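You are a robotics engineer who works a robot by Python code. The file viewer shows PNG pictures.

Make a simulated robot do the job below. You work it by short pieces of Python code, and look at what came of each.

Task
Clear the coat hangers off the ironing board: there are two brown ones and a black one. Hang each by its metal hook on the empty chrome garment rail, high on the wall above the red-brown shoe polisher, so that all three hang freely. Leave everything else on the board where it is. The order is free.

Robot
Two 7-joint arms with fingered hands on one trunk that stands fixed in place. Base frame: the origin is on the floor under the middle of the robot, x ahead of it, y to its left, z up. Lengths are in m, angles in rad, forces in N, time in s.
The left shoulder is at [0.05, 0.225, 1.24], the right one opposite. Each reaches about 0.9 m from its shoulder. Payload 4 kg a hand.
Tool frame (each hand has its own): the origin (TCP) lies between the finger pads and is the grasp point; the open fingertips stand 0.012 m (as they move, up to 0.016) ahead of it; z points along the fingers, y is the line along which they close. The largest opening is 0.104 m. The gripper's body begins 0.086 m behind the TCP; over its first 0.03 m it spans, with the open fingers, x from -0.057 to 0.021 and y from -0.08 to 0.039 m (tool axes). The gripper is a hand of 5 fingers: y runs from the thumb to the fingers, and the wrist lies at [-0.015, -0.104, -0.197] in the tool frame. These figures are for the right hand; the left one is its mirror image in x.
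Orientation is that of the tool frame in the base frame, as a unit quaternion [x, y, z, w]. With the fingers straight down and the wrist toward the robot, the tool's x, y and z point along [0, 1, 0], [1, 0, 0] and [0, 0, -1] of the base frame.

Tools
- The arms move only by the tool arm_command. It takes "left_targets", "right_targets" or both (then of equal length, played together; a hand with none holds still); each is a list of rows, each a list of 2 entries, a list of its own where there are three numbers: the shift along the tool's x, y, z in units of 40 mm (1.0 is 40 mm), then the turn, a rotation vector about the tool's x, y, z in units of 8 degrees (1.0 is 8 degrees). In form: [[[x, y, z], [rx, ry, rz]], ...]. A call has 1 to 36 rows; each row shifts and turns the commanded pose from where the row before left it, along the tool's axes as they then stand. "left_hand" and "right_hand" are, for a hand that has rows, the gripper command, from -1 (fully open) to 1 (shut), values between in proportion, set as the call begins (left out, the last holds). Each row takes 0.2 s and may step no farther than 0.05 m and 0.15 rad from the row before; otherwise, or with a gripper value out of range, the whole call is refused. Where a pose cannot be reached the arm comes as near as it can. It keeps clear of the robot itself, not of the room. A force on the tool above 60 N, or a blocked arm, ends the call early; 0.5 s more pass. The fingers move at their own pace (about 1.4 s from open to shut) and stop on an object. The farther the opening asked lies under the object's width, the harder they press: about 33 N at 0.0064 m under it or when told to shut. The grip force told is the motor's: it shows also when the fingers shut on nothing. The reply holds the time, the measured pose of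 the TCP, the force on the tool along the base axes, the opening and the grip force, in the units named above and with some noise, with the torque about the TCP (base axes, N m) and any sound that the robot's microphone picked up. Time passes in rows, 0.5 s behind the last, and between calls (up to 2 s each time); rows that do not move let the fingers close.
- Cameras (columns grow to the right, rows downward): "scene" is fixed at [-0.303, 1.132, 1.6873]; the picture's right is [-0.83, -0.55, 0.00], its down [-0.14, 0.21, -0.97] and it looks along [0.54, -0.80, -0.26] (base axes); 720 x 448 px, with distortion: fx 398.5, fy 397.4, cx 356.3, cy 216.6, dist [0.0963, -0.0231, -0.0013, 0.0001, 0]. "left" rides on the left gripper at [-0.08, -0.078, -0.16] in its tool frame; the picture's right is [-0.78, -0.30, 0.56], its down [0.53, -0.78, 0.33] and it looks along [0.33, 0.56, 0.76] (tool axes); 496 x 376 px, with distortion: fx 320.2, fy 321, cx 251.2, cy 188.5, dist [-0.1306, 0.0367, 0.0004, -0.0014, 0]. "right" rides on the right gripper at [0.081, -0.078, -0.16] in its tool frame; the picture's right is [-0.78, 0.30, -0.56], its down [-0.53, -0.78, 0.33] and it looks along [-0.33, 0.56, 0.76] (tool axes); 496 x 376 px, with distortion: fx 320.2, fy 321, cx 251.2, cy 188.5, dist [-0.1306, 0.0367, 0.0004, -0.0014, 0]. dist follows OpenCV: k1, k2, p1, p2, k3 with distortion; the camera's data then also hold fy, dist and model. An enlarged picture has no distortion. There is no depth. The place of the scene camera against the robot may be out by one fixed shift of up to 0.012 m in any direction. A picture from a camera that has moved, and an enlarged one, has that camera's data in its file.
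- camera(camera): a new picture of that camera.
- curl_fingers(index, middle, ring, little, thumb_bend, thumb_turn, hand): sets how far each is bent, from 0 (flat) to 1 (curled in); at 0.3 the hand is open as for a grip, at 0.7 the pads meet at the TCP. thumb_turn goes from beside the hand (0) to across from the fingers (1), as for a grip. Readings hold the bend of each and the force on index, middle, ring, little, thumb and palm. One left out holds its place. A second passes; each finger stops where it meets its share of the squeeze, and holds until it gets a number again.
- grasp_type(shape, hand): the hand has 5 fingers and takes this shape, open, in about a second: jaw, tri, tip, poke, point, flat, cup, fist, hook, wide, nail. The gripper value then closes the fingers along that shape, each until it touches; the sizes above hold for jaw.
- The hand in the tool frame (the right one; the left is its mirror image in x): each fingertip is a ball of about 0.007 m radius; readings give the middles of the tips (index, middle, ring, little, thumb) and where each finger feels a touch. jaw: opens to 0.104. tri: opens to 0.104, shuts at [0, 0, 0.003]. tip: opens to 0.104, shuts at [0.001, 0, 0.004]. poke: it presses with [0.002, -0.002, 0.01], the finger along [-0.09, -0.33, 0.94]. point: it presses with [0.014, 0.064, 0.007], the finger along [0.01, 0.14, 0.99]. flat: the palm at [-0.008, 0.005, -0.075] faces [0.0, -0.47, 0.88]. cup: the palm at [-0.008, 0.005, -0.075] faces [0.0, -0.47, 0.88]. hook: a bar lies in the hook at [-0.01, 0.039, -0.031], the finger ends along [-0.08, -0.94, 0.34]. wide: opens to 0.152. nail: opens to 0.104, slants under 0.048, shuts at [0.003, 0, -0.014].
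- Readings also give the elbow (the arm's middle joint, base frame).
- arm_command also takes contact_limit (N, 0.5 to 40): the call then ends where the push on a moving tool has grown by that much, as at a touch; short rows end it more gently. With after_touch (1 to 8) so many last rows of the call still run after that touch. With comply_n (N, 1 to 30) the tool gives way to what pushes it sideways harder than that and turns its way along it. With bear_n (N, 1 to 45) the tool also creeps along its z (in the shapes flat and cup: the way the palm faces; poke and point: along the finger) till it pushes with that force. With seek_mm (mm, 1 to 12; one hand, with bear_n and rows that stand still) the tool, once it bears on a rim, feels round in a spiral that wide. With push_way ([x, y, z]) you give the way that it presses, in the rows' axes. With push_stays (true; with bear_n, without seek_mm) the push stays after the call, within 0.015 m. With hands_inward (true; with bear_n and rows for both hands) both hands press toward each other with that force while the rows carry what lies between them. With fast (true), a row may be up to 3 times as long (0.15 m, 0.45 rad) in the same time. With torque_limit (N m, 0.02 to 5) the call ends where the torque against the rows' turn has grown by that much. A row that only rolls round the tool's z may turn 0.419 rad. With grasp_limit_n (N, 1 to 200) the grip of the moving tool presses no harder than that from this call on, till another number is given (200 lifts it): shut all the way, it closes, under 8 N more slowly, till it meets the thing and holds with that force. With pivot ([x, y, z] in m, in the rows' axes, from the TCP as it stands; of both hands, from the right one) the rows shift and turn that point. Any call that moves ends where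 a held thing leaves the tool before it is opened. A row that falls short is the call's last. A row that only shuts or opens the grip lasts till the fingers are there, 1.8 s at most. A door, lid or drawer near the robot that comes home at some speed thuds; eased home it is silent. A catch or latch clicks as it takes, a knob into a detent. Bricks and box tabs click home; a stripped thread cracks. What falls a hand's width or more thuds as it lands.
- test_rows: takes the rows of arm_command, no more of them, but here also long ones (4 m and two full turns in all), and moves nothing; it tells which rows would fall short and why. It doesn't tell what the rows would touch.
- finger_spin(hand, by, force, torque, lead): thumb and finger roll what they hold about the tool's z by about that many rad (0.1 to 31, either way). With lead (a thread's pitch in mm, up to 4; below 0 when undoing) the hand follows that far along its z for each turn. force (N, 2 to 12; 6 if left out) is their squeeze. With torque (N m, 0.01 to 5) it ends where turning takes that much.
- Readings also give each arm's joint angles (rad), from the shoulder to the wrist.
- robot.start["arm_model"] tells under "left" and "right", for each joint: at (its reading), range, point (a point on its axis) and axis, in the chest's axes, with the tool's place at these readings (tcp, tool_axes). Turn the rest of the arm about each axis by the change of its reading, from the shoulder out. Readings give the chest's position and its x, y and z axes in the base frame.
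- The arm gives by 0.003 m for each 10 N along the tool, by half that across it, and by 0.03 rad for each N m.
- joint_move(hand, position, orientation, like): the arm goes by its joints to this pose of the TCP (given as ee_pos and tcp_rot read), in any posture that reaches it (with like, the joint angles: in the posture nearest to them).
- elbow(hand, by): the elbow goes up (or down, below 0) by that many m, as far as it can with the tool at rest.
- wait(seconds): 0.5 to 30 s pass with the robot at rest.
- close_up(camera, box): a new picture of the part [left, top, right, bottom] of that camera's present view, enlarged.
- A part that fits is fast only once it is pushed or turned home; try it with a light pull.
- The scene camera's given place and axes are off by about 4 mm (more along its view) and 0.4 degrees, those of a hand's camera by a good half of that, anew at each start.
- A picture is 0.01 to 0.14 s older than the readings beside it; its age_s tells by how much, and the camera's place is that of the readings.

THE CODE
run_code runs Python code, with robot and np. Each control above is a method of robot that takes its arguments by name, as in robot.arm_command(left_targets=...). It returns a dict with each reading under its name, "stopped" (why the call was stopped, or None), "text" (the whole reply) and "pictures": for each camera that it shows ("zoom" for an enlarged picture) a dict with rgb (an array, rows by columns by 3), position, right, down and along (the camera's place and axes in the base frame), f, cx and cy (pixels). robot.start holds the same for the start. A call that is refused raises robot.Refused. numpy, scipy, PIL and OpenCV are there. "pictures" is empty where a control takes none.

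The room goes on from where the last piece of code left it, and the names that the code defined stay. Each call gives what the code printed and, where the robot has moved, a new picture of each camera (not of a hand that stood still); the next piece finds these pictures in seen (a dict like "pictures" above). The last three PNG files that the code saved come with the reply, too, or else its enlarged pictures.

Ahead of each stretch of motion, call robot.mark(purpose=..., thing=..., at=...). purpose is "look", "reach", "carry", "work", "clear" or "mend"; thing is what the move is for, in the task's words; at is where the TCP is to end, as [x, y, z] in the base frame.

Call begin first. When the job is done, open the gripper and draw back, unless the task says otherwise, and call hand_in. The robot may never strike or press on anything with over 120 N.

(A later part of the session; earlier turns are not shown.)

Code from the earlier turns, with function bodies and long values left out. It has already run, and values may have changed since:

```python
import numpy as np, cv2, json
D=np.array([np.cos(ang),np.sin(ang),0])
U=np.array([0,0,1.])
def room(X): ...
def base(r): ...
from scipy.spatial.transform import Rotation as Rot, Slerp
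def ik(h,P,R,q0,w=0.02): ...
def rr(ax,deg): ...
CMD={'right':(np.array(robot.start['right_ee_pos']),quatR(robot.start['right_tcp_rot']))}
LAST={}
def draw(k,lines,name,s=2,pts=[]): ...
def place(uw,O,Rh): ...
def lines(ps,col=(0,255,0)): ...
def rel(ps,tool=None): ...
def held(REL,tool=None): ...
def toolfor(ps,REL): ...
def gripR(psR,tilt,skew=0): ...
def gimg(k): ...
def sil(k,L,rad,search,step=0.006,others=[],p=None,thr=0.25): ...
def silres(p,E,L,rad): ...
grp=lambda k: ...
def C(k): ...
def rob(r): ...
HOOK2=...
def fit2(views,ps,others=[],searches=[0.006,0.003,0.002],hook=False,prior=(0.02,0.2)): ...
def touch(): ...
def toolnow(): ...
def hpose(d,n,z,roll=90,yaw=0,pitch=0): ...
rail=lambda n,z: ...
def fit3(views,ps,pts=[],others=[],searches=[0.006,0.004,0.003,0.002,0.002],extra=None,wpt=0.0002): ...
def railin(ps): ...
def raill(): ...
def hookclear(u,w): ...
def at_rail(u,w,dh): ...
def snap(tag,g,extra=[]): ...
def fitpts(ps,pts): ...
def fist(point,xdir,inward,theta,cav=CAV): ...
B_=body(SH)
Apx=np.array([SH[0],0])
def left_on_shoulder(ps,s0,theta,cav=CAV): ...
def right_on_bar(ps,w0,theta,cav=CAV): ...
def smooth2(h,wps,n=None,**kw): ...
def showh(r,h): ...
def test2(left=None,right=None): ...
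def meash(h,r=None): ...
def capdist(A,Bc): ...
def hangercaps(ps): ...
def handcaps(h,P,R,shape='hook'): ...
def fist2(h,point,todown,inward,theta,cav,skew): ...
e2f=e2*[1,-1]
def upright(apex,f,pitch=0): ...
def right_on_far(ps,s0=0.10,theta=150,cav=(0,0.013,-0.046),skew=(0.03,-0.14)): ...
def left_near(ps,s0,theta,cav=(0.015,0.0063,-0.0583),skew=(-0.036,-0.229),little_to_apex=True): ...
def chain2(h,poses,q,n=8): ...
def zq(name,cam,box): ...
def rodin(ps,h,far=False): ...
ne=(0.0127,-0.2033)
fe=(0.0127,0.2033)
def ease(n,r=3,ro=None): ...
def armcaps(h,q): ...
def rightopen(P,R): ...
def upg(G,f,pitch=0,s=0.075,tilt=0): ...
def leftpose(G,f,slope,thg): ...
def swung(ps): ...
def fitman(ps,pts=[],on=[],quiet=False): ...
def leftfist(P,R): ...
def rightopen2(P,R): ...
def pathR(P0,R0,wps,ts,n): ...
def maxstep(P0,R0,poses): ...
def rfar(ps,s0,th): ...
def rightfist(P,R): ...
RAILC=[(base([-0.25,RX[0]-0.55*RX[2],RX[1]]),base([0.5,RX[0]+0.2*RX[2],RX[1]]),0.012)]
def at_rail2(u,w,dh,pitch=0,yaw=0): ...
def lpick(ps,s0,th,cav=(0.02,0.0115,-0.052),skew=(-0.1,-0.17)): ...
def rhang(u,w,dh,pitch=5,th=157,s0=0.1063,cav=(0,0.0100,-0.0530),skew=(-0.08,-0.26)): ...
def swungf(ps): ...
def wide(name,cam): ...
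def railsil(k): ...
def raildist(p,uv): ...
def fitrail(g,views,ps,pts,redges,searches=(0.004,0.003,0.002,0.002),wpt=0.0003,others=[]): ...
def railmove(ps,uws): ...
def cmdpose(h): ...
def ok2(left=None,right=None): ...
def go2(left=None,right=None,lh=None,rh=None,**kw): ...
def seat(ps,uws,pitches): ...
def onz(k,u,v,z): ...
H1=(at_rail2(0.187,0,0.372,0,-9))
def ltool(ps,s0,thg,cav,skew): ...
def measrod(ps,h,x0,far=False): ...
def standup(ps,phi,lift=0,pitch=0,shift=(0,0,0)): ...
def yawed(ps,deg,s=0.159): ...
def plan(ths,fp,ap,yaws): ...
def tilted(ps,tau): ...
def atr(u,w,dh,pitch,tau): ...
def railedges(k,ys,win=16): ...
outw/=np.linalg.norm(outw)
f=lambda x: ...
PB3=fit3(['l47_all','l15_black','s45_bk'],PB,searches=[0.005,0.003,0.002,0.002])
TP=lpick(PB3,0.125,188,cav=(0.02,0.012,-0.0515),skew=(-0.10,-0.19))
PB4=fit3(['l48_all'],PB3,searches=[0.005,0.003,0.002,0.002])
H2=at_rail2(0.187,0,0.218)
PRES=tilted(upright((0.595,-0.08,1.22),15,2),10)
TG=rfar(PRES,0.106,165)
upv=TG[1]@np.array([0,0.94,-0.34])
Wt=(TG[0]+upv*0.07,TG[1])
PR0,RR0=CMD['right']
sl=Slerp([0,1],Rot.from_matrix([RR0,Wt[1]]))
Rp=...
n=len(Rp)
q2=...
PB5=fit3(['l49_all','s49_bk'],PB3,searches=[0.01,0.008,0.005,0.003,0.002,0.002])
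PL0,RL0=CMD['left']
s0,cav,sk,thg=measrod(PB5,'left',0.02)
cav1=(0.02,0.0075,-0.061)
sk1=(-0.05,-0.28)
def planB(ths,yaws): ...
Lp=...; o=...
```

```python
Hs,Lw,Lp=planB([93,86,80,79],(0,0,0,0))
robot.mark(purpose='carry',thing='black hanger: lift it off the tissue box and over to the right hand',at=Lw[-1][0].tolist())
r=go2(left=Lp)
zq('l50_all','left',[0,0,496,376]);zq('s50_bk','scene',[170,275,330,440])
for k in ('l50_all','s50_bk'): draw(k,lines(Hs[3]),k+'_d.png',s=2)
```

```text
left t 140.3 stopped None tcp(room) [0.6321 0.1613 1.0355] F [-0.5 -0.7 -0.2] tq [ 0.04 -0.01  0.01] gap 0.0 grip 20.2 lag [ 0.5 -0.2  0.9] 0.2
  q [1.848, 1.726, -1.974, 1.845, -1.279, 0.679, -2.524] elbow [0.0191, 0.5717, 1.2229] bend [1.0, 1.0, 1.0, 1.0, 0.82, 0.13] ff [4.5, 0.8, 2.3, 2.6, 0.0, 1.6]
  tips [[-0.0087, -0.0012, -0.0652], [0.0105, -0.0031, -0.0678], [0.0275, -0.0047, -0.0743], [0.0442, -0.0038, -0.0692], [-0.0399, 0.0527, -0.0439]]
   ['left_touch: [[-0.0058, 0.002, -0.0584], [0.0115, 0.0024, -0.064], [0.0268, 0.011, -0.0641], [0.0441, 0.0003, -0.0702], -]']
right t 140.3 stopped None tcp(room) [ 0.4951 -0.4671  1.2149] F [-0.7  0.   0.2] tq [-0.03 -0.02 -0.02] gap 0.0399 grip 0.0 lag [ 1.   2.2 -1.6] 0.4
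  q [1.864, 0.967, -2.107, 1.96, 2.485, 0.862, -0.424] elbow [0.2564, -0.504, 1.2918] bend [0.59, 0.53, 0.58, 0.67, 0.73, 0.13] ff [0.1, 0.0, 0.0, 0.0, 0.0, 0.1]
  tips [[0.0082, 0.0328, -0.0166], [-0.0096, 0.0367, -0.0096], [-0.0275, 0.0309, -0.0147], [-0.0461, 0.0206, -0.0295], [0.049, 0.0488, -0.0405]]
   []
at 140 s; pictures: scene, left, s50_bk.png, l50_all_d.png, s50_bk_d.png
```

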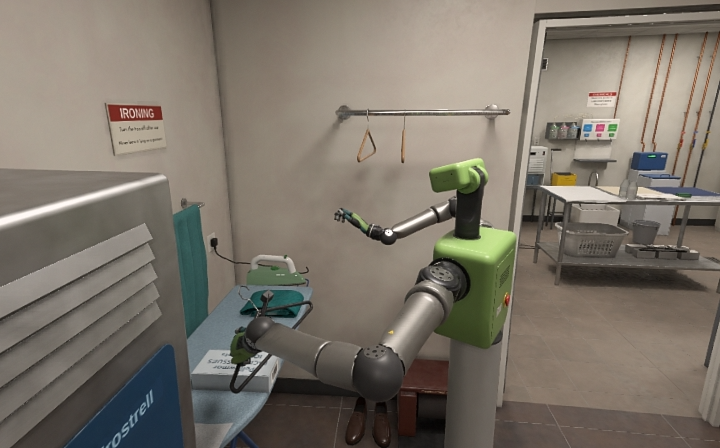

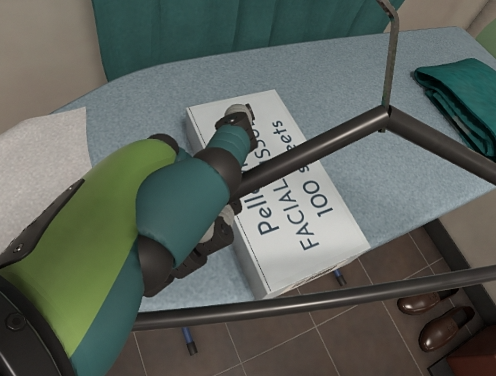

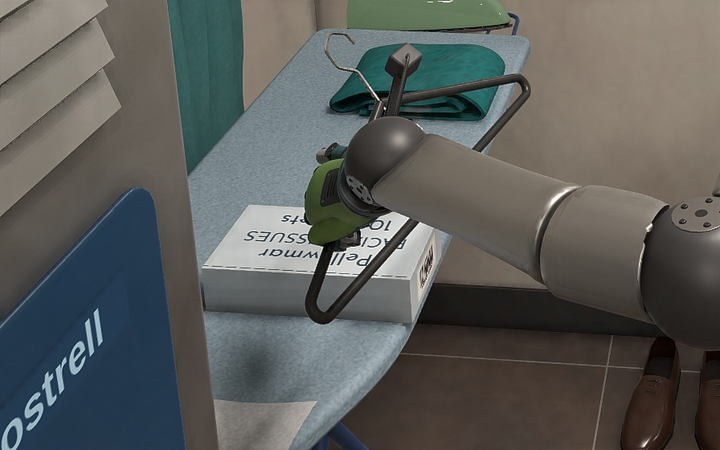

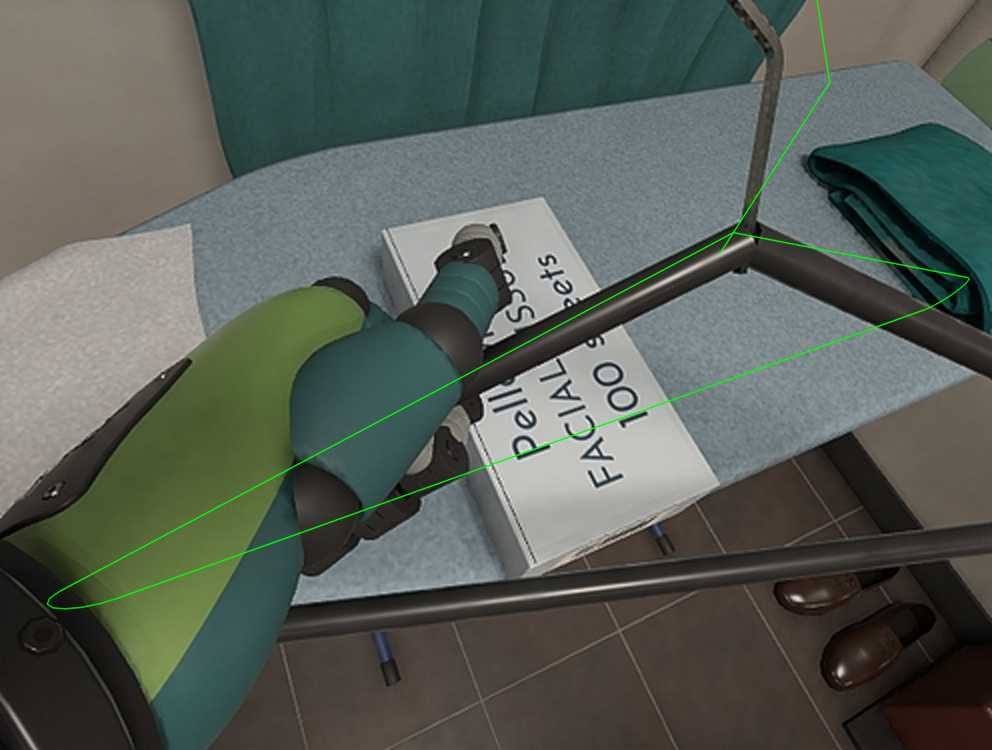

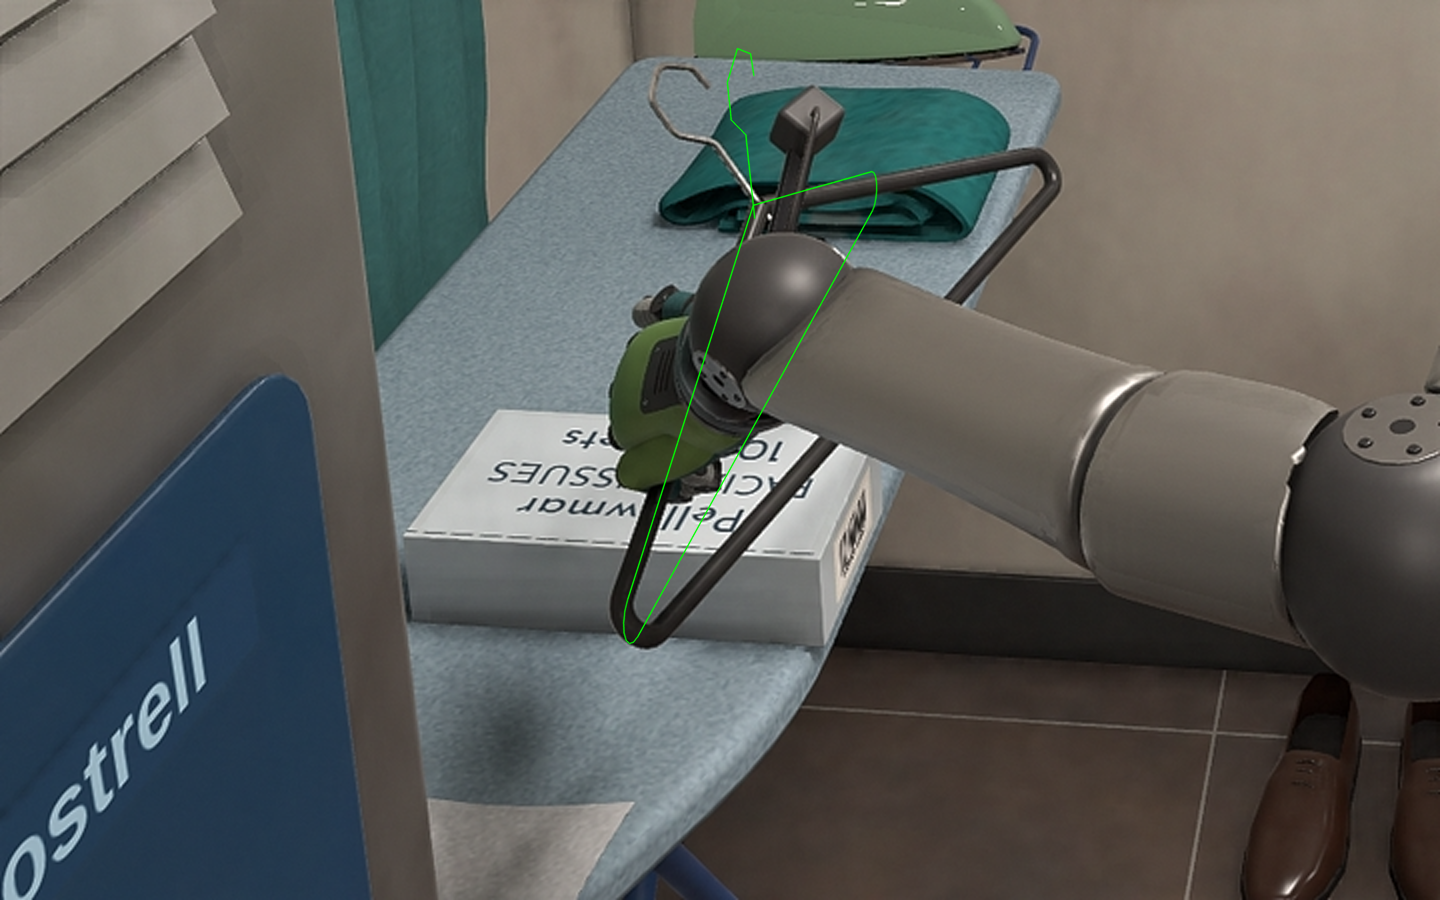

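```python
Pa=fitman(Hs[3],[('l50_all',Apx,373,123),('l50_all',HOOK2[1],387,27),('s50_bk',fe,526,86),('s50_bk',ne,314,316),('s50_bk',HOOK2[6],354,43),('s50_bk',HOOK2[1],356,71)],[('l50_all','near',245,185),('l50_all','bar',150,310),('l50_all','bar',490,268),('l50_all','far',490,177)])
P50=fit3(['l50_all','s50_bk'],Pa,searches=[0.004,0.003,0.002,0.002]);rodin(P50,'left');print(measrod(P50,'left',0.02))
draw('l50_all',lines(P50),'a.png',s=1.5)
RLrel=rel(P50,CMD['left']);PL0,RL0=CMD['left'];q2=np.array(LAST['r']['right_joint angles'])
for tau,fp in ((8,14),(12,15),(16,15)):
    PR=tilted(upright((0.595,-0.08,1.22),fp,2),tau);T=toolfor(PR,RLrel)
    sl=Slerp([0,1],Rot.from_matrix([RL0,T[1]]))
    Lp=smooth2('left',[(0.5*(PL0+T[0])+[0.04,0.0,-0.005],sl(0.4).as_matrix()),T],v=0.035,w=0.06)
    q,wst,mg,pts=chain2('left',Lp[2::3]+[T],np.array(LAST['r']['left_joint angles']),2)
    RC=handcaps('right',*CMD['right'])+armcaps('right',q2)
    print(tau,len(Lp),q.round(2),mg,[capdist(hangercaps(held(RLrel,p)),RC)[0] for p in Lp],'hands',capdist(leftfist(*T)+armcaps('left',q),handcaps('right',*rfar(PR,0.106,165))));test2(Lp)
```

```text
[-0.7 -0.1 -0.3  1.1 -1.4 -2.2 -0.2 -1.8  0.6  0.3  0.8  0.1  0.4 -0.2  0.3 -1.2] [0.5818 0.1132 1.0266] [ 0.5694 -0.1005  0.8159] [-0.2877 -0.9541  0.0832]
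med mm [('l50_all', 170, 0.31), ('s50_bk', 221, 0.3)] pts mm []
O [0.5815 0.1142 1.0276] u [ 0.5756 -0.1001  0.8116] w [-0.2865 -0.9543  0.0854]
  x -0.03 s 0.074 [ 0.0074 -0.0485]
  x -0.006 s 0.099 [ 0.0065 -0.0561]
  x 0.011 s 0.117 [ 0.0058 -0.0615]
  x 0.028 s 0.135 [ 0.0052 -0.0669]
  x 0.046 s 0.154 [ 0.0045 -0.0727]
  theta hanger 125.8 dir [ 0.952 -0.037 -0.303] gravity in tool [0.67 0.14 0.73]
(np.float64(0.12634282186247053), array([ 0.02  ,  0.0055, -0.0644]), array([-0.0387, -0.3177]), np.float64(79.39492625251033))
8 18 [ 1.89  0.45 -1.98  2.04 -2.74  1.21 -0.52] 0.09 [364, 352, 333, 309, 285, 263, 243, 219, 193, 169, 146, 126, 108, 92, 77, 62, 52, 47] hands (101, 6, 18)
['every row is in reach']
12 18 [ 1.88  0.46 -1.93  2.04 -2.65  1.22 -0.55] 0.18 [364, 352, 333, 308, 285, 263, 242, 218, 192, 168, 145, 125, 106, 90, 75, 61, 51, 46] hands (101, 6, 18)
['every row is in reach']
16 18 [ 1.85  0.48 -1.87  2.04 -2.57  1.21 -0.61] 0.26 [364, 352, 333, 308, 284, 262, 241, 217, 190, 165, 142, 121, 101, 85, 72, 58, 49, 44] hands (101, 6, 18)
['every row is in reach']
at 140 s; pictures: scene, a.png
```

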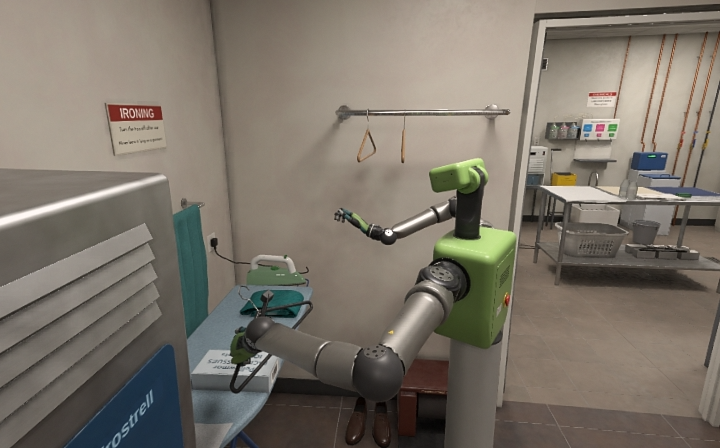

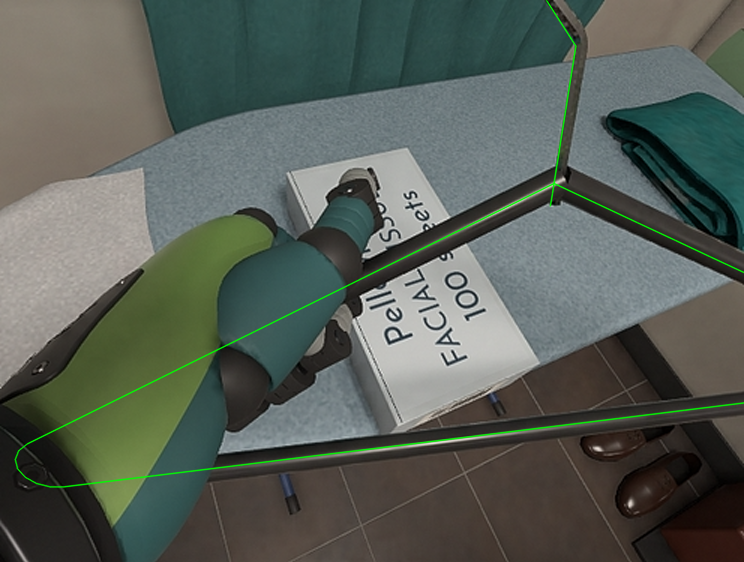

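```python
PR=tilted(upright((0.595,-0.08,1.22),15,2),10);T=toolfor(PR,RLrel);sl=Slerp([0,1],Rot.from_matrix([RL0,T[1]]))
Lp=smooth2('left',[(0.5*(PL0+T[0])+[0.04,0.0,-0.005],sl(0.4).as_matrix()),T],v=0.035,w=0.06)
print('lowest',min(place(B_,*held(RLrel,p))[:,2].min() for p in Lp))
robot.mark(purpose='carry',thing='black hanger: over to the right hand',at=T[0].tolist())
r=go2(left=Lp)
zq('l51_all','left',[0,0,496,376]);zq('s51_all','scene',[260,185,420,295]);zq('r51_all','right',[0,0,496,376])
P51=fit3(['l51_all','r51_all','s51_all'],PR,searches=[0.008,0.006,0.004,0.003,0.002,0.002]);rodin(P51,'left')
for k in ('l51_all','r51_all'): draw(k,lines(P51),k+'_d.png',s=1.5)
```

```text
lowest 1.0124425857902886
left t 144.3 stopped None tcp(room) [ 0.5008 -0.3057  1.1349] F [-0.5 -0.3 -0.4] tq [0.04 0.01 0.  ] gap 0.0 grip 20.3 lag [-1.5 -1.7  2.6] 0.4
  q [1.703, 0.492, -1.751, 2.042, -2.74, 1.299, -0.705] elbow [0.3664, 0.3693, 1.2785] bend [1.0, 1.0, 1.0, 1.0, 0.82, 0.13] ff [4.0, 0.9, 1.9, 2.3, 0.1, 2.0]
  tips [[-0.0087, -0.0012, -0.0652], [0.0105, -0.0031, -0.0678], [0.0285, -0.0052, -0.0755], [0.0441, -0.0055, -0.0702], [-0.0399, 0.0527, -0.0439]]
   ['left_touch: [[-0.0094, 0.014, -0.053], [0.0107, 0.0018, -0.0641], [0.0266, 0.0105, -0.0632], [0.0439, 0.0003, -0.0715], -]']
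right t 144.3 stopped None tcp(room) [ 0.4951 -0.4671  1.2149] F [-0.5  0.7  0.2] tq [-0.02  0.    0.02] gap 0.0399 grip 0.0 lag [ 1.   2.2 -1.6] 0.4
  q [1.864, 0.967, -2.107, 1.96, 2.485, 0.862, -0.424] elbow [0.2564, -0.504, 1.2918] bend [0.59, 0.53, 0.58, 0.67, 0.73, 0.13] ff [0.0, 0.0, 0.1, 0.0, 0.0, 0.1]
  tips [[0.0082, 0.0328, -0.0166], [-0.0096, 0.0367, -0.0096], [-0.0275, 0.0309, -0.0147], [-0.0461, 0.0206, -0.0295], [0.049, 0.0488, -0.0405]]
   []
med mm [('l51_all', 174, 0.41), ('r51_all', 62, 0.18), ('s51_all', 157, 0.47)] pts mm []
O [ 0.4631 -0.3626  1.1089] u [ 0.1777 -0.0078  0.9841] w [-0.2334 -0.9718  0.0345]
  x -0.03 s 0.079 [ 0.0076 -0.0455]
  x -0.006 s 0.104 [ 0.0065 -0.0532]
  x 0.011 s 0.122 [ 0.0058 -0.0586]
  x 0.028 s 0.14 [ 0.005  -0.0641]
  x 0.046 s 0.159 [ 0.0042 -0.0698]
  theta hanger 125.9 dir [ 0.952 -0.041 -0.304] gravity in tool [ 0.67 -0.3   0.68]
at 144 s; pictures: scene, left, r51_all.png, l51_all_d.png, r51_all_d.png
```

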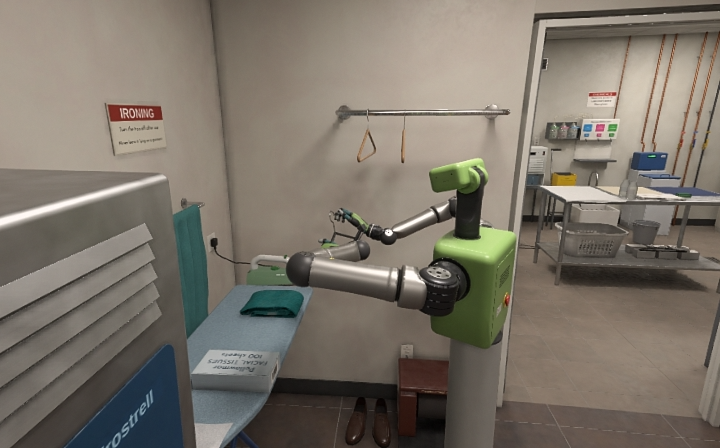

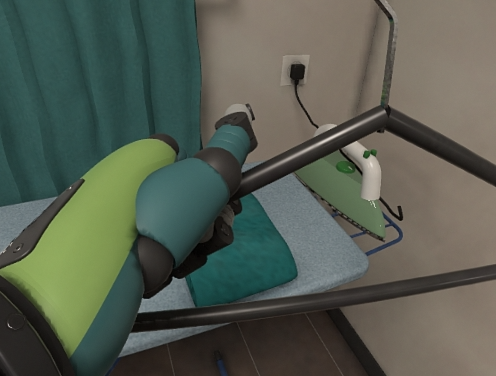

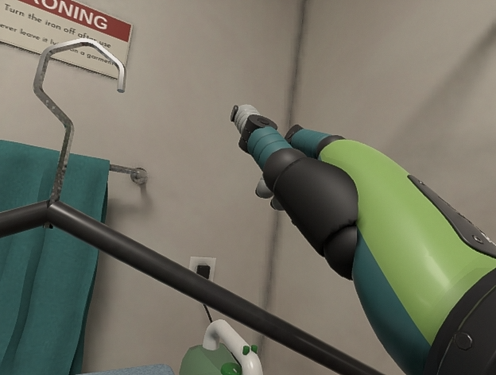

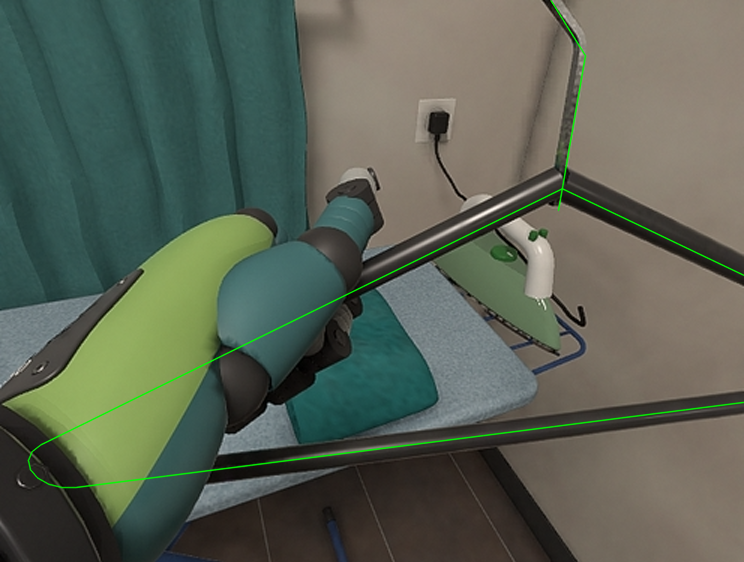

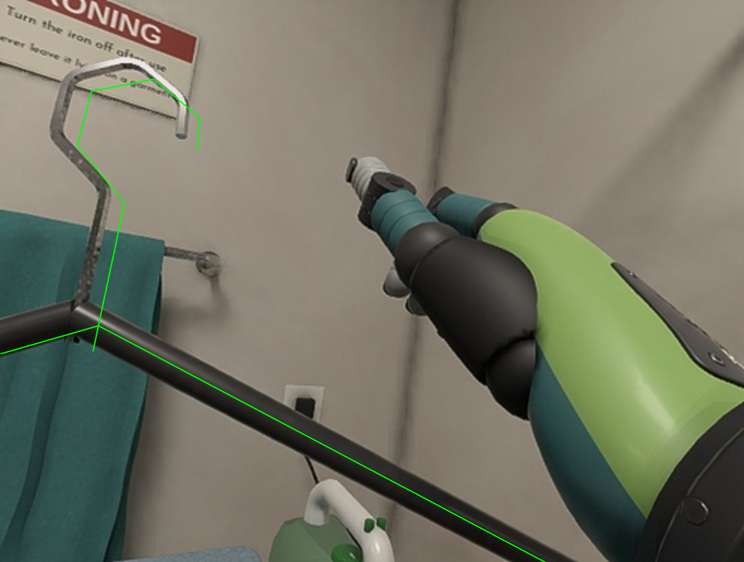

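```python
hp=[('r51_all',1,70,126),('r51_all',2,37,87),('r51_all',3,45,51),('r51_all',4,87,42),('r51_all',5,120,66),('r51_all',6,121,88)]
Pa=fitman(P51,[(k,HOOK2[i],u,v) for k,i,u,v in hp]+[('r51_all',Apx,53,213),('l51_all',Apx,374,121)],[('r51_all','far',200,289),('r51_all','far',350,365),('l51_all','near',245,184),('l51_all','bar',150,310),('l51_all','bar',490,267)])
P51r=fit3(['r51_all','l51_all'],Pa,pts=hp,searches=[0.003,0.002,0.002],wpt=0.0004)
draw('r51_all',lines(P51r),'a.png',s=1.5);draw('l51_all',lines(P51r),'b.png',s=1.5)
for p in (P51,Pa,P51r):print(room(place((Apx+0.106*e2f)[None],*p)[0]))
```

```text
[-0.1  0.1 -0.1 -0.1  0.2 -0.5  0.6 -0.4  0.3  0.2 -0.2  0.5 -0.2 -0.5 -1.2  0.7  0.6 -0.1 -0.4 -0.1  0.1] [ 0.464  -0.3589  1.1106] [0.1569 0.0064 0.9876] [-0.241  -0.9695  0.0446]
med mm [('r51_all', 47, 1.35), ('l51_all', 179, 0.37)] pts mm [-0.4, -0.1, -0.3, 0.0, 0.3, -0.4, 0.7, -0.3, 0.1, 0.4, -0.9, 0.7]
O [ 0.4619 -0.3593  1.1118] u [0.179  0.0105 0.9838] w [-0.2469 -0.9675  0.0552]
[ 0.4529 -0.4569  1.1805]
[ 0.4517 -0.452   1.1833]
[ 0.4505 -0.4519  1.1853]
at 144 s; pictures: a.png, b.png
```

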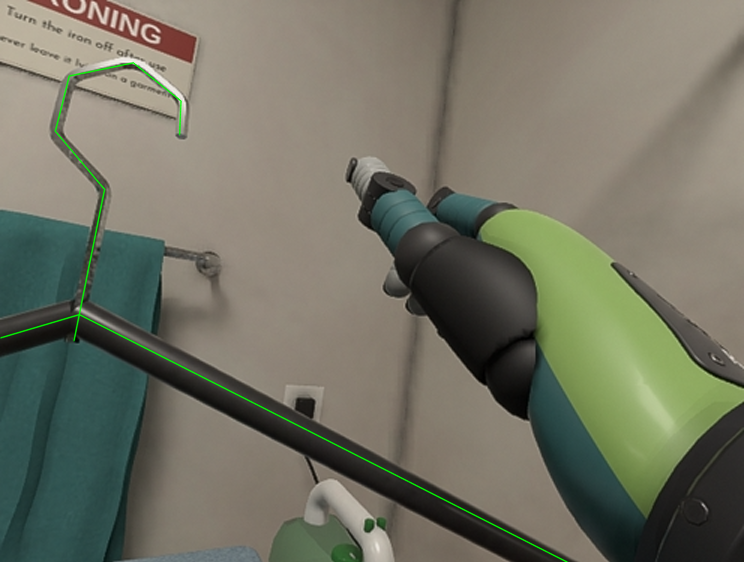

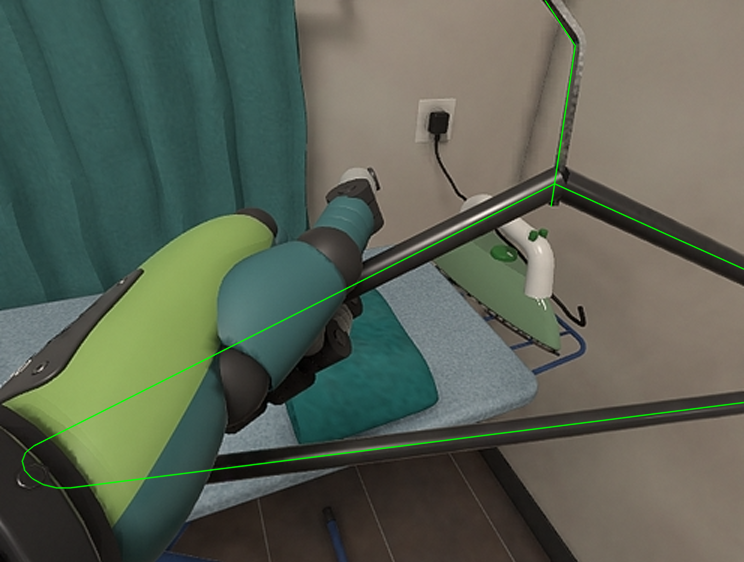

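```python
P51=Pa
CAVR=(0,0.0135,-0.0505)
TG=rfar(P51,0.106,165);upv=TG[1]@np.array([0,0.94,-0.34])
Rp=smooth2('right',[(TG[0]+upv*0.025,TG[1]),TG],v=0.02,w=0.06,ramp=2,rampout=4)
print(len(Rp),[capdist(hangercaps(P51),handcaps('right',*p))[0] for p in Rp],'gravity',-TG[1][2])
robot.mark(purpose='reach',thing='black hanger: right hand takes the far shoulder',at=TG[0].tolist())
r=go2(right=Rp)
zq('r52_all','right',[0,0,496,376])
P52=fit3(['r52_all'],P51,searches=[0.006,0.004,0.003,0.002,0.002])
c0=CMD['right'];CMD['right']=meash('right');rodin(P52,'right',True);CMD['right']=c0
draw('r52_all',lines(P52),'a.png',s=1.5);
```

```text
7 [41, 33, 20, 11, 6, 4, 3] gravity [-0.3762 -0.8728  0.3109]
left t 146.0 stopped None tcp(room) [ 0.5006 -0.3057  1.1348] F [ 0.2  0.2 -0.5] tq [ 0.04 -0.02  0.02] gap 0.0 grip 19.8 lag [-1.7 -1.6  2.5] 0.4
  q [1.703, 0.494, -1.751, 2.042, -2.742, 1.297, -0.705] elbow [0.3661, 0.3736, 1.2779] bend [1.0, 1.0, 1.0, 1.0, 0.82, 0.13] ff [4.1, 0.9, 1.9, 2.3, 0.0, 2.0]
  tips [[-0.0087, -0.0012, -0.0652], [0.0105, -0.0031, -0.0678], [0.0285, -0.0052, -0.0755], [0.0441, -0.0055, -0.0702], [-0.0399, 0.0527, -0.0439]]
   ['left_touch: [[-0.0104, 0.0134, -0.0525], [0.011, 0.0019, -0.0643], [0.0263, 0.0114, -0.0637], [0.0446, 0.0007, -0.0712], -]']
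right t 146.0 stopped None tcp(room) [ 0.4952 -0.4445  1.1578] F [-0.8 -0.8  0.2] tq [-0.01 -0.   -0.01] gap 0.0399 grip 0.0 lag [-0.3  0.1  2. ] 0.3
  q [1.723, 0.901, -2.131, 1.955, 2.361, 1.021, -0.394] elbow [0.2778, -0.4872, 1.2656] bend [0.59, 0.53, 0.58, 0.67, 0.73, 0.13] ff [0.0, 0.1, 0.0, 0.0, 0.0, 0.0]
  tips [[0.0082, 0.0328, -0.0166], [-0.0096, 0.0367, -0.0096], [-0.0275, 0.0309, -0.0147], [-0.0461, 0.0206, -0.0295], [0.049, 0.0488, -0.0405]]
   []
med mm [('r52_all', 156, 0.28)] pts mm []
O [ 0.4628 -0.3559  1.1101] u [ 0.1686 -0.0022  0.9857] w [-0.2388 -0.9703  0.0386]
  x 0.03 s 0.076 [ 0.0119 -0.0436]
  x 0.006 s 0.101 [ 0.0101 -0.0484]
  x -0.011 s 0.118 [ 0.0089 -0.0518]
  x -0.028 s 0.136 [ 0.0077 -0.0552]
  x -0.046 s 0.154 [ 0.0064 -0.0588]
  theta hanger 170.6 dir [-0.978 -0.071 -0.197] gravity in tool [-0.38 -0.87  0.31]
at 146 s; pictures: scene, right, r52_all.png, a.png
```

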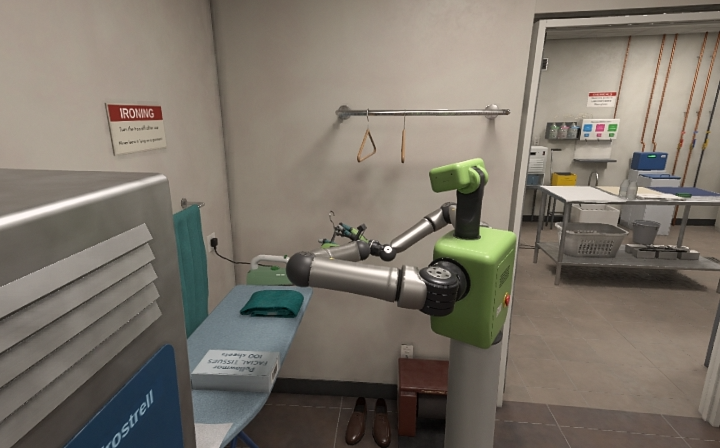

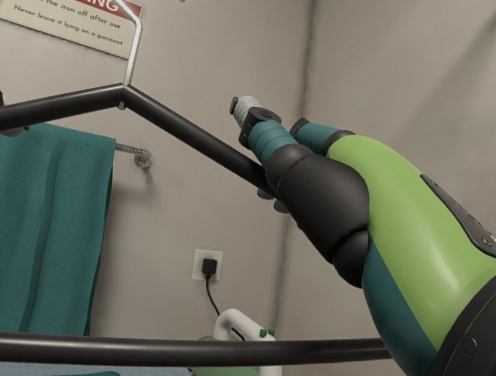

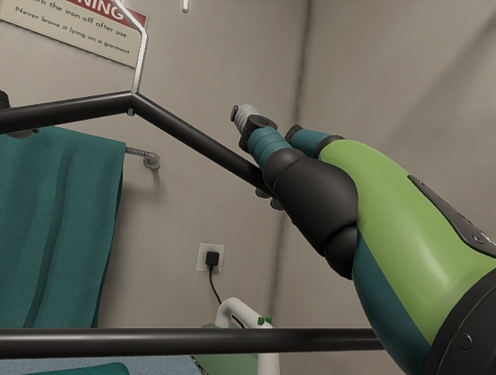

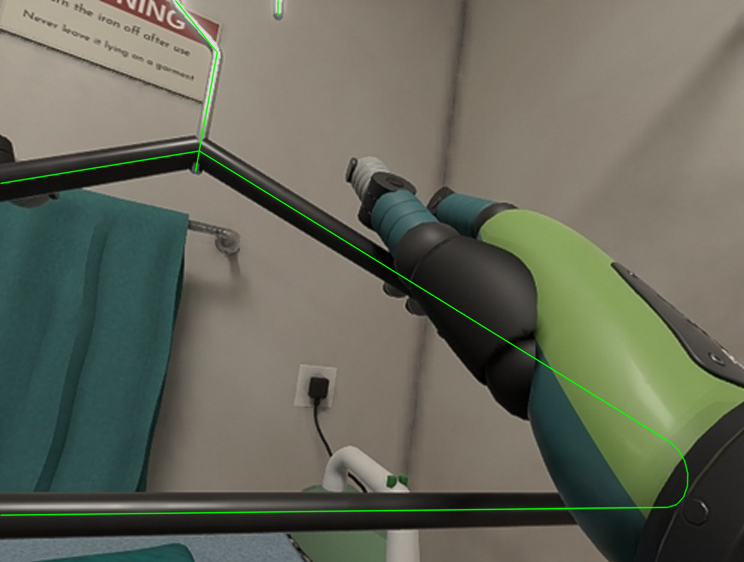

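```python
P0,R0=CMD['right'];P1=P0+R0@np.array([0,-0.003,0.001])
r=go2(right=[(P1,R0)]*11,rh=1.0,grasp_limit_n=20)
```

```text
left t 148.7 stopped None tcp(room) [ 0.5006 -0.3057  1.1349] F [ 0.5 -0.1 -1.3] tq [ 0.08 -0.12 -0.05] gap 0.0 grip 19.7 lag [-1.7 -1.6  2.6] 0.4
  q [1.703, 0.494, -1.751, 2.042, -2.74, 1.297, -0.705] elbow [0.3664, 0.3769, 1.2784] bend [1.0, 1.0, 1.0, 1.0, 0.82, 0.13] ff [4.3, 1.2, 1.5, 2.4, 0.0, 2.6]
  tips [[-0.0087, -0.0012, -0.0652], [0.0105, -0.0031, -0.0678], [0.0285, -0.0052, -0.0755], [0.0441, -0.0055, -0.0702], [-0.0399, 0.0527, -0.0439]]
   ['left_mean force: [-0.28, -0.05, -0.52]', 'left_touch: [[-0.0058, 0.0027, -0.0577], [0.0111, 0.0016, -0.0636], [0.0268, 0.0116, -0.0636], [0.0442, 0.0003, -0.0713], -]']
right t 148.7 stopped None tcp(room) [ 0.4953 -0.441   1.1541] F [-0.2 -0.4 -0.3] tq [-0.05  0.02  0.02] gap 0.0013 grip 19.9 lag [-0.2  2.5  1.2] 0.2
  q [1.716, 0.897, -2.129, 1.955, 2.358, 1.028, -0.398] elbow [0.2816, -0.4879, 1.2658] bend [0.97, 0.95, 0.95, 0.94, 0.82, 0.13] ff [0.5, 1.1, 0.2, 1.2, 0.2, 0.0]
  tips [[0.0072, 0.0015, -0.0536], [-0.0101, 0.0028, -0.0521], [-0.0264, 0.0, -0.0552], [-0.044, -0.0026, -0.0612], [0.0395, 0.0528, -0.0438]]
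   ['right_mean force: [0.23, 0.11, -0.05]', 'right_touch: [[0.0065, 0.0092, -0.0514], [-0.0105, 0.0079, -0.0545], -, [-0.0488, 0.0139, -0.0675], -]']
at 149 s; pictures: scene, right
```

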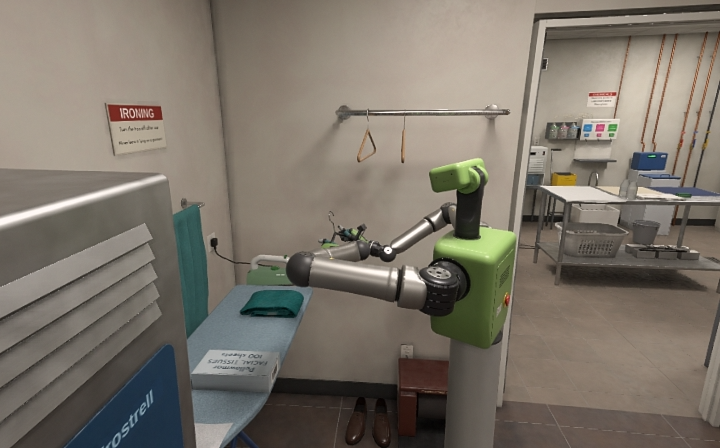

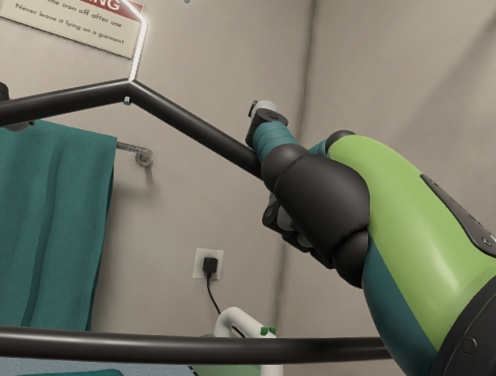

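```python
robot.mark(purpose='clear',thing='black hanger: left hand lets go',at=CMD['left'][0].tolist())
r=go2(left=[CMD['left']]*5,lh=-1.0)
zq('r53_all','right',[0,0,496,376]);zq('l53_all','left',[0,0,496,376])
for k in ('r53_all','l53_all'): draw(k,lines(P52),k+'_d.png',s=2)
```

```text
left t 150.8 stopped None tcp(room) [ 0.5007 -0.3055  1.135 ] F [-0.  -0.1  0.1] tq [0.03 0.02 0.  ] gap 0.04 grip 0.1 lag [-1.6 -1.5  2.7] 0.2
  q [1.707, 0.492, -1.749, 2.04, -2.731, 1.297, -0.712] elbow [0.3642, 0.3739, 1.2814] bend [0.59, 0.53, 0.58, 0.68, 0.74, 0.13] ff [0.0, 0.0, 0.0, 0.1, 0.0, 0.0]
  tips [[-0.008, 0.0328, -0.0162], [0.0102, 0.0373, -0.0112], [0.029, 0.0315, -0.0155], [0.0467, 0.0209, -0.03], [-0.0497, 0.0478, -0.0418]]
   ['left_mean force: [0.14, -0.26, -0.12]']
right t 150.8 stopped None tcp(room) [ 0.4952 -0.4411  1.1541] F [-0.8  0.4  0. ] tq [-0.07 -0.02  0.03] gap 0.0003 grip 19.7 lag [-0.3  2.3  1.2] 0.3
  q [1.716, 0.897, -2.129, 1.953, 2.354, 1.028, -0.396] elbow [0.2816, -0.4879, 1.2658] bend [1.0, 1.0, 1.0, 0.99, 0.81, 0.13] ff [2.8, 2.4, 0.8, 4.0, 0.9, 0.7]
  tips [[0.0076, -0.0005, -0.0631], [-0.0095, -0.0015, -0.0598], [-0.0281, -0.0027, -0.0652], [-0.0441, -0.002, -0.0658], [0.0392, 0.053, -0.0438]]
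   ['right_mean force: [-0.02, 0.21, -0.11]', 'right_touch: [[0.0092, 0.016, -0.0552], [-0.0101, 0.0044, -0.0605], [-0.0284, 0.0027, -0.066], [-0.0481, 0.0131, -0.071], [0.0317, 0.0138, -0.056]]']
at 151 s; pictures: scene, left, l53_all.png, r53_all_d.png, l53_all_d.png
```

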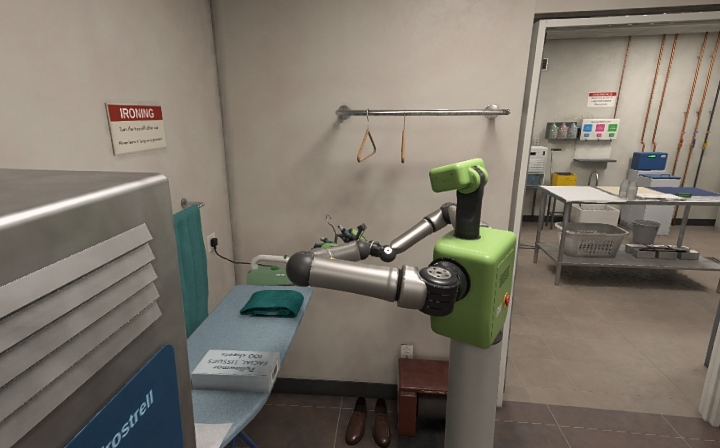

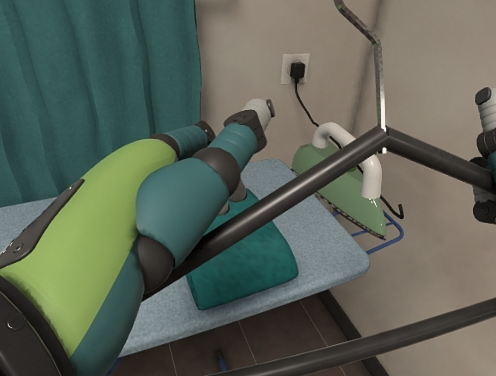

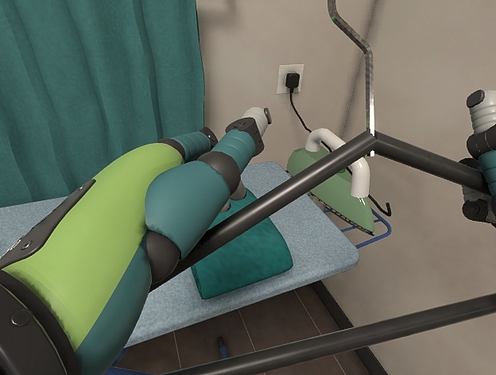

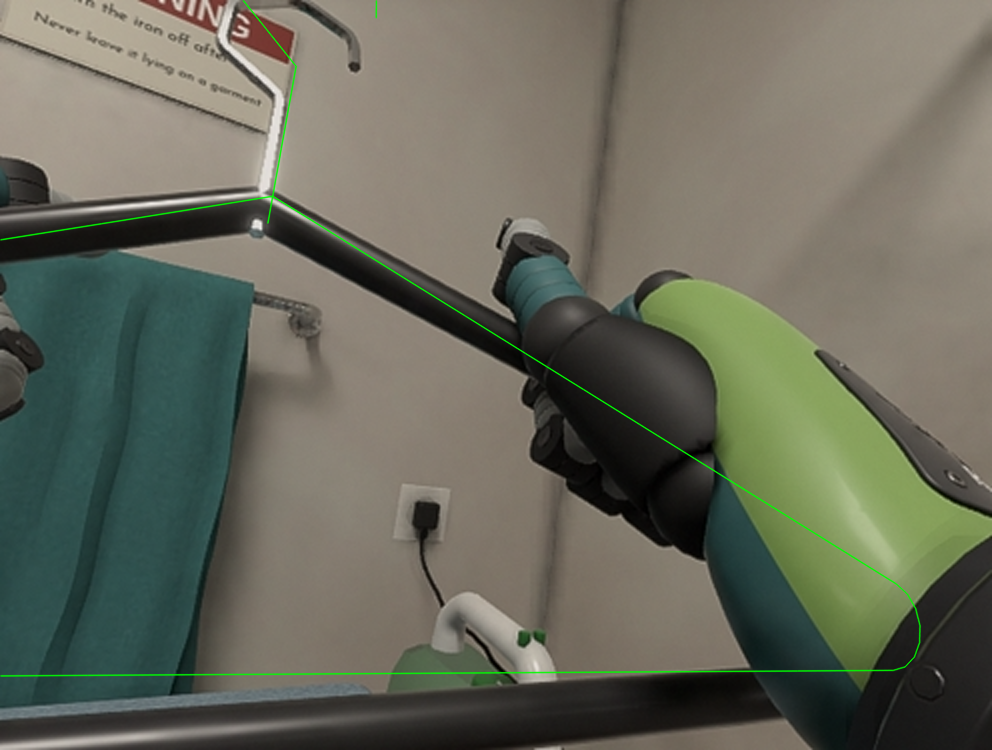

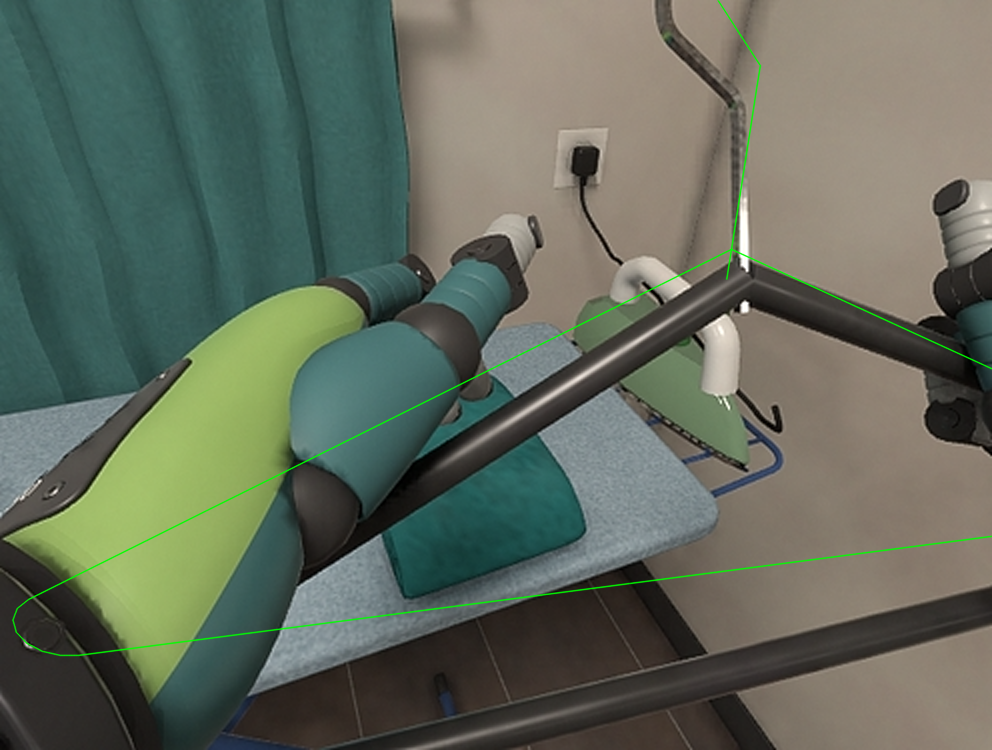

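```python
hp=[('r53_all',1,140,48),('r53_all',2,111,20),('r53_all',6,177,33)]
Pa=fitman(P52,[(k,HOOK2[i],u,v) for k,i,u,v in hp]+[('r53_all',Apx,132,104),('l53_all',Apx,374,142),('l53_all',HOOK2[1],369,52)],[('r53_all','far',250,168),('r53_all','near',10,117),('r53_all','bar',200,360),('r53_all','bar',370,347),('l53_all','near',220,233),('l53_all','bar',250,360),('l53_all','bar',490,303)])
P53=fit3(['r53_all'],Pa,pts=hp,searches=[0.004,0.003,0.002,0.002],wpt=0.0005)
draw('r53_all',lines(P53),'a.png',s=1.5)
print(measrod(P53,'right',0.0,True));rodin(P53,'right',True)
RRrel=rel(P53,meash('right'));PR0,RR0=CMD['right'];PL0,RL0=CMD['left']
DH=0.085
Hend=atr(0.170,0.050,DH,4,6);Tend=toolfor(Hend,RRrel)
Tm=toolfor(atr(0.235,0.10,DH+0.005,5,8),RRrel)
Tm0=toolfor(tilted(upright(base([0.19,-0.51,1.32]),25,5),15),RRrel)
n=36
Rp=pathR(PR0,RR0,[(PR0,RR0),Tm0,Tm,Tend],[6,20,29,36],n)
upl=RL0@np.array([0,0.45,-0.89])
LEND=(np.array([0.53,0.30,1.17]),rr(U,-10)@RL0)
Lp=pathR(PL0,RL0,[(PL0+upl*0.04,RL0),(PL0+upl*0.06+np.array([0.0,0.13,0]),rr(U,-4)@RL0),LEND],[4,10,18],n)
print(maxstep(PL0,RL0,Lp),maxstep(PR0,RR0,Rp))
q=np.array(LAST['r']['left_joint angles']);q2=np.array(LAST['r']['right_joint angles'])
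CHEST=[(np.array([0,y,1.1]),np.array([0,y,1.28]),0.13) for y in (-0.05,0.05)]+[(np.array([0.02,0,1.3]),np.array([0.05,0,1.55]),0.13)]
for i,((PL,RL),(PR,RR)) in enumerate(zip(Lp,Rp)):
    q,_,_,pts=ik('left',PL,RL,q);q2,_,_,p2=ik('right',PR,RR,q2);ps=held(RRrel,(PR,RR));hc=hangercaps(ps)
    if i%2 or i<6:print(i+1,q2.round(1),room(p2[3]).round(2),'h-left',capdist(hc,handcaps('left',PL,RL)+armcaps('left',q))[0],'h-own',capdist(hc,armcaps('right',q2)+CHEST)[0],'rail',capdist(hc,RAILC)[0],capdist(rightfist(PR,RR)+armcaps('right',q2),RAILC)[0],'H12',capdist(hc+rightfist(PR,RR),hangercaps(H1)+hangercaps(H2))[0])
test2(Lp,Rp);print(q.round(2),room(pts[3]))
for uw in ((0.155,0.029),(0.1745,0.0026),(0.187,0)):
    T=toolfor(atr(*uw,DH,4,6),RRrel);qq=ik('right',*T,q2);print(uw,qq[0].round(2),capdist(rightfist(*T),RAILC))
qq=ik('right',T[0]-D*0.1+U*0.015,T[1],qq[0]);print(qq[0].round(2),room(qq[3][3]),room(qq[3][5]))
```

```text
[ 0.4  0.1  0.5 -0.   0.5 -0.6  0.  -0.2 -1.5 -0.5 -0.5 -0.   0.5 -0.1  0.8  0.   0.   0.3 -0.3] [ 0.4301 -0.3533  1.1123] [ 0.4009 -0.0107  0.916 ] [-0.174  -0.9826  0.0647]
med mm [('r53_all', 128, 0.39)] pts mm [-0.1, 0.5, 0.2, -0.0, 0.1, -0.4]
O [ 0.4305 -0.3522  1.1122] u [ 0.4031 -0.0134  0.9151] w [-0.1588 -0.9858  0.0555]
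(np.float64(0.10792030809934437), array([ 0.    ,  0.0104, -0.0592]), array([-0.0404, -0.2406]), np.float64(155.75103401497609))
  x 0.03 s 0.077 [ 0.0116 -0.0519]
  x 0.006 s 0.102 [ 0.0107 -0.0577]
  x -0.011 s 0.119 [ 0.01   -0.0618]
  x -0.028 s 0.137 [ 0.0093 -0.0659]
  x -0.046 s 0.155 [ 0.0086 -0.0702]
  theta hanger -174.0 dir [-0.972 -0.039 -0.234] gravity in tool [-0.38 -0.87  0.31]
(np.float64(0.029), np.float64(0.017)) (np.float64(0.035), np.float64(0.019))
1 [ 1.6  0.9 -1.9  1.9  2.3  1.  -0.5] [-0.   -0.57  1.23] h-left 8 h-own 91 rail 467 389 H12 238
2 [ 1.5  1.  -1.8  1.9  2.3  0.9 -0.5] [-0.01 -0.57  1.21] h-left 19 h-own 91 rail 467 406 H12 238
3 [ 1.4  1.  -1.7  1.9  2.3  0.9 -0.6] [-0.01 -0.57  1.2 ] h-left 32 h-own 91 rail 467 417 H12 238
4 [ 1.4  1.  -1.7  1.9  2.3  0.9 -0.6] [-0.01 -0.57  1.19] h-left 42 h-own 91 rail 467 426 H12 238
5 [ 1.3  1.  -1.6  1.9  2.3  0.8 -0.6] [-0.02 -0.56  1.19] h-left 52 h-own 91 rail 467 432 H12 238
6 [ 1.3  1.  -1.6  1.9  2.3  0.8 -0.6] [-0.02 -0.56  1.18] h-left 65 h-own 91 rail 467 437 H12 238
8 [ 1.3  1.  -1.6  2.   2.3  0.8 -0.6] [-0.03 -0.56  1.18] h-left 97 h-own 91 rail 461 440 H12 228
10 [ 1.2  1.1 -1.5  2.   2.2  0.8 -0.6] [-0.07 -0.57  1.18] h-left 155 h-own 91 rail 444 435 H12 203
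12 [ 1.2  1.3 -1.5  2.1  2.1  0.7 -0.4] [-0.12 -0.56  1.2 ] h-left 237 h-own 91 rail 419 422 H12 173
14 [ 1.2  1.4 -1.4  2.1  1.9  0.6 -0.2] [-0.18 -0.55  1.22] h-left 321 h-own 91 rail 390 404 H12 153
16 [ 1.1  1.6 -1.4  2.1  1.7  0.6  0.2] [-0.23 -0.53  1.24] h-left 401 h-own 91 rail 358 386 H12 152
18 [ 1.1  1.7 -1.4  2.1  1.4  0.7  0.5] [-0.26 -0.51  1.26] h-left 415 h-own 91 rail 326 359 H12 108
20 [ 1.1  1.8 -1.3  2.   1.3  0.7  0.7] [-0.29 -0.49  1.28] h-left 429 h-own 91 rail 295 331 H12 78
22 [ 1.1  1.9 -1.2  2.   1.2  0.7  0.9] [-0.3  -0.47  1.29] h-left 442 h-own 91 rail 254 289 H12 52
24 [ 1.1  2.  -1.1  1.9  1.1  0.7  1.1] [-0.32 -0.46  1.31] h-left 459 h-own 91 rail 197 230 H12 68
26 [ 1.1  2.  -1.   1.8  1.   0.7  1.4] [-0.32 -0.45  1.32] h-left 483 h-own 91 rail 139 166 H12 91
28 [ 1.   2.  -0.8  1.7  0.9  0.7  1.6] [-0.32 -0.45  1.33] h-left 510 h-own 91 rail 94 113 H12 98
30 [ 1.   2.  -0.7  1.6  0.8  0.7  1.7] [-0.31 -0.46  1.33] h-left 532 h-own 91 rail 66 79 H12 109
32 [ 0.8  2.  -0.6  1.5  0.8  0.7  1.8] [-0.29 -0.47  1.34] h-left 556 h-own 91 rail 42 51 H12 103
34 [ 0.7  1.9 -0.4  1.5  0.7  0.7  1.8] [-0.28 -0.48  1.34] h-left 575 h-own 91 rail 24 32 H12 98
36 [ 0.6  1.9 -0.3  1.4  0.7  0.7  1.9] [-0.27 -0.48  1.35] h-left 584 h-own 91 rail 18 26 H12 96
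['every row is in reach']
[ 1.36  1.56 -1.28  2.16 -1.99  0.5  -1.84] [0.3414 0.4682 1.2409]
(0.155, 0.029) [ 0.44  1.96 -0.18  1.29  0.75  0.77  1.9 ] (24, 6, 0)
(0.1745, 0.0026) [ 0.33  1.94 -0.14  1.19  0.76  0.85  1.89] (56, 6, 0)
(0.187, 0) [ 0.36  1.91 -0.16  1.2   0.74  0.85  1.88] (67, 6, 0)
[ 0.63  2.01 -0.47  1.11  0.73  1.04  2.02] [-0.2782 -0.4703  1.3633] [-0.1706 -0.7628  1.4735]
at 151 s; pictures: scene, a.png
```

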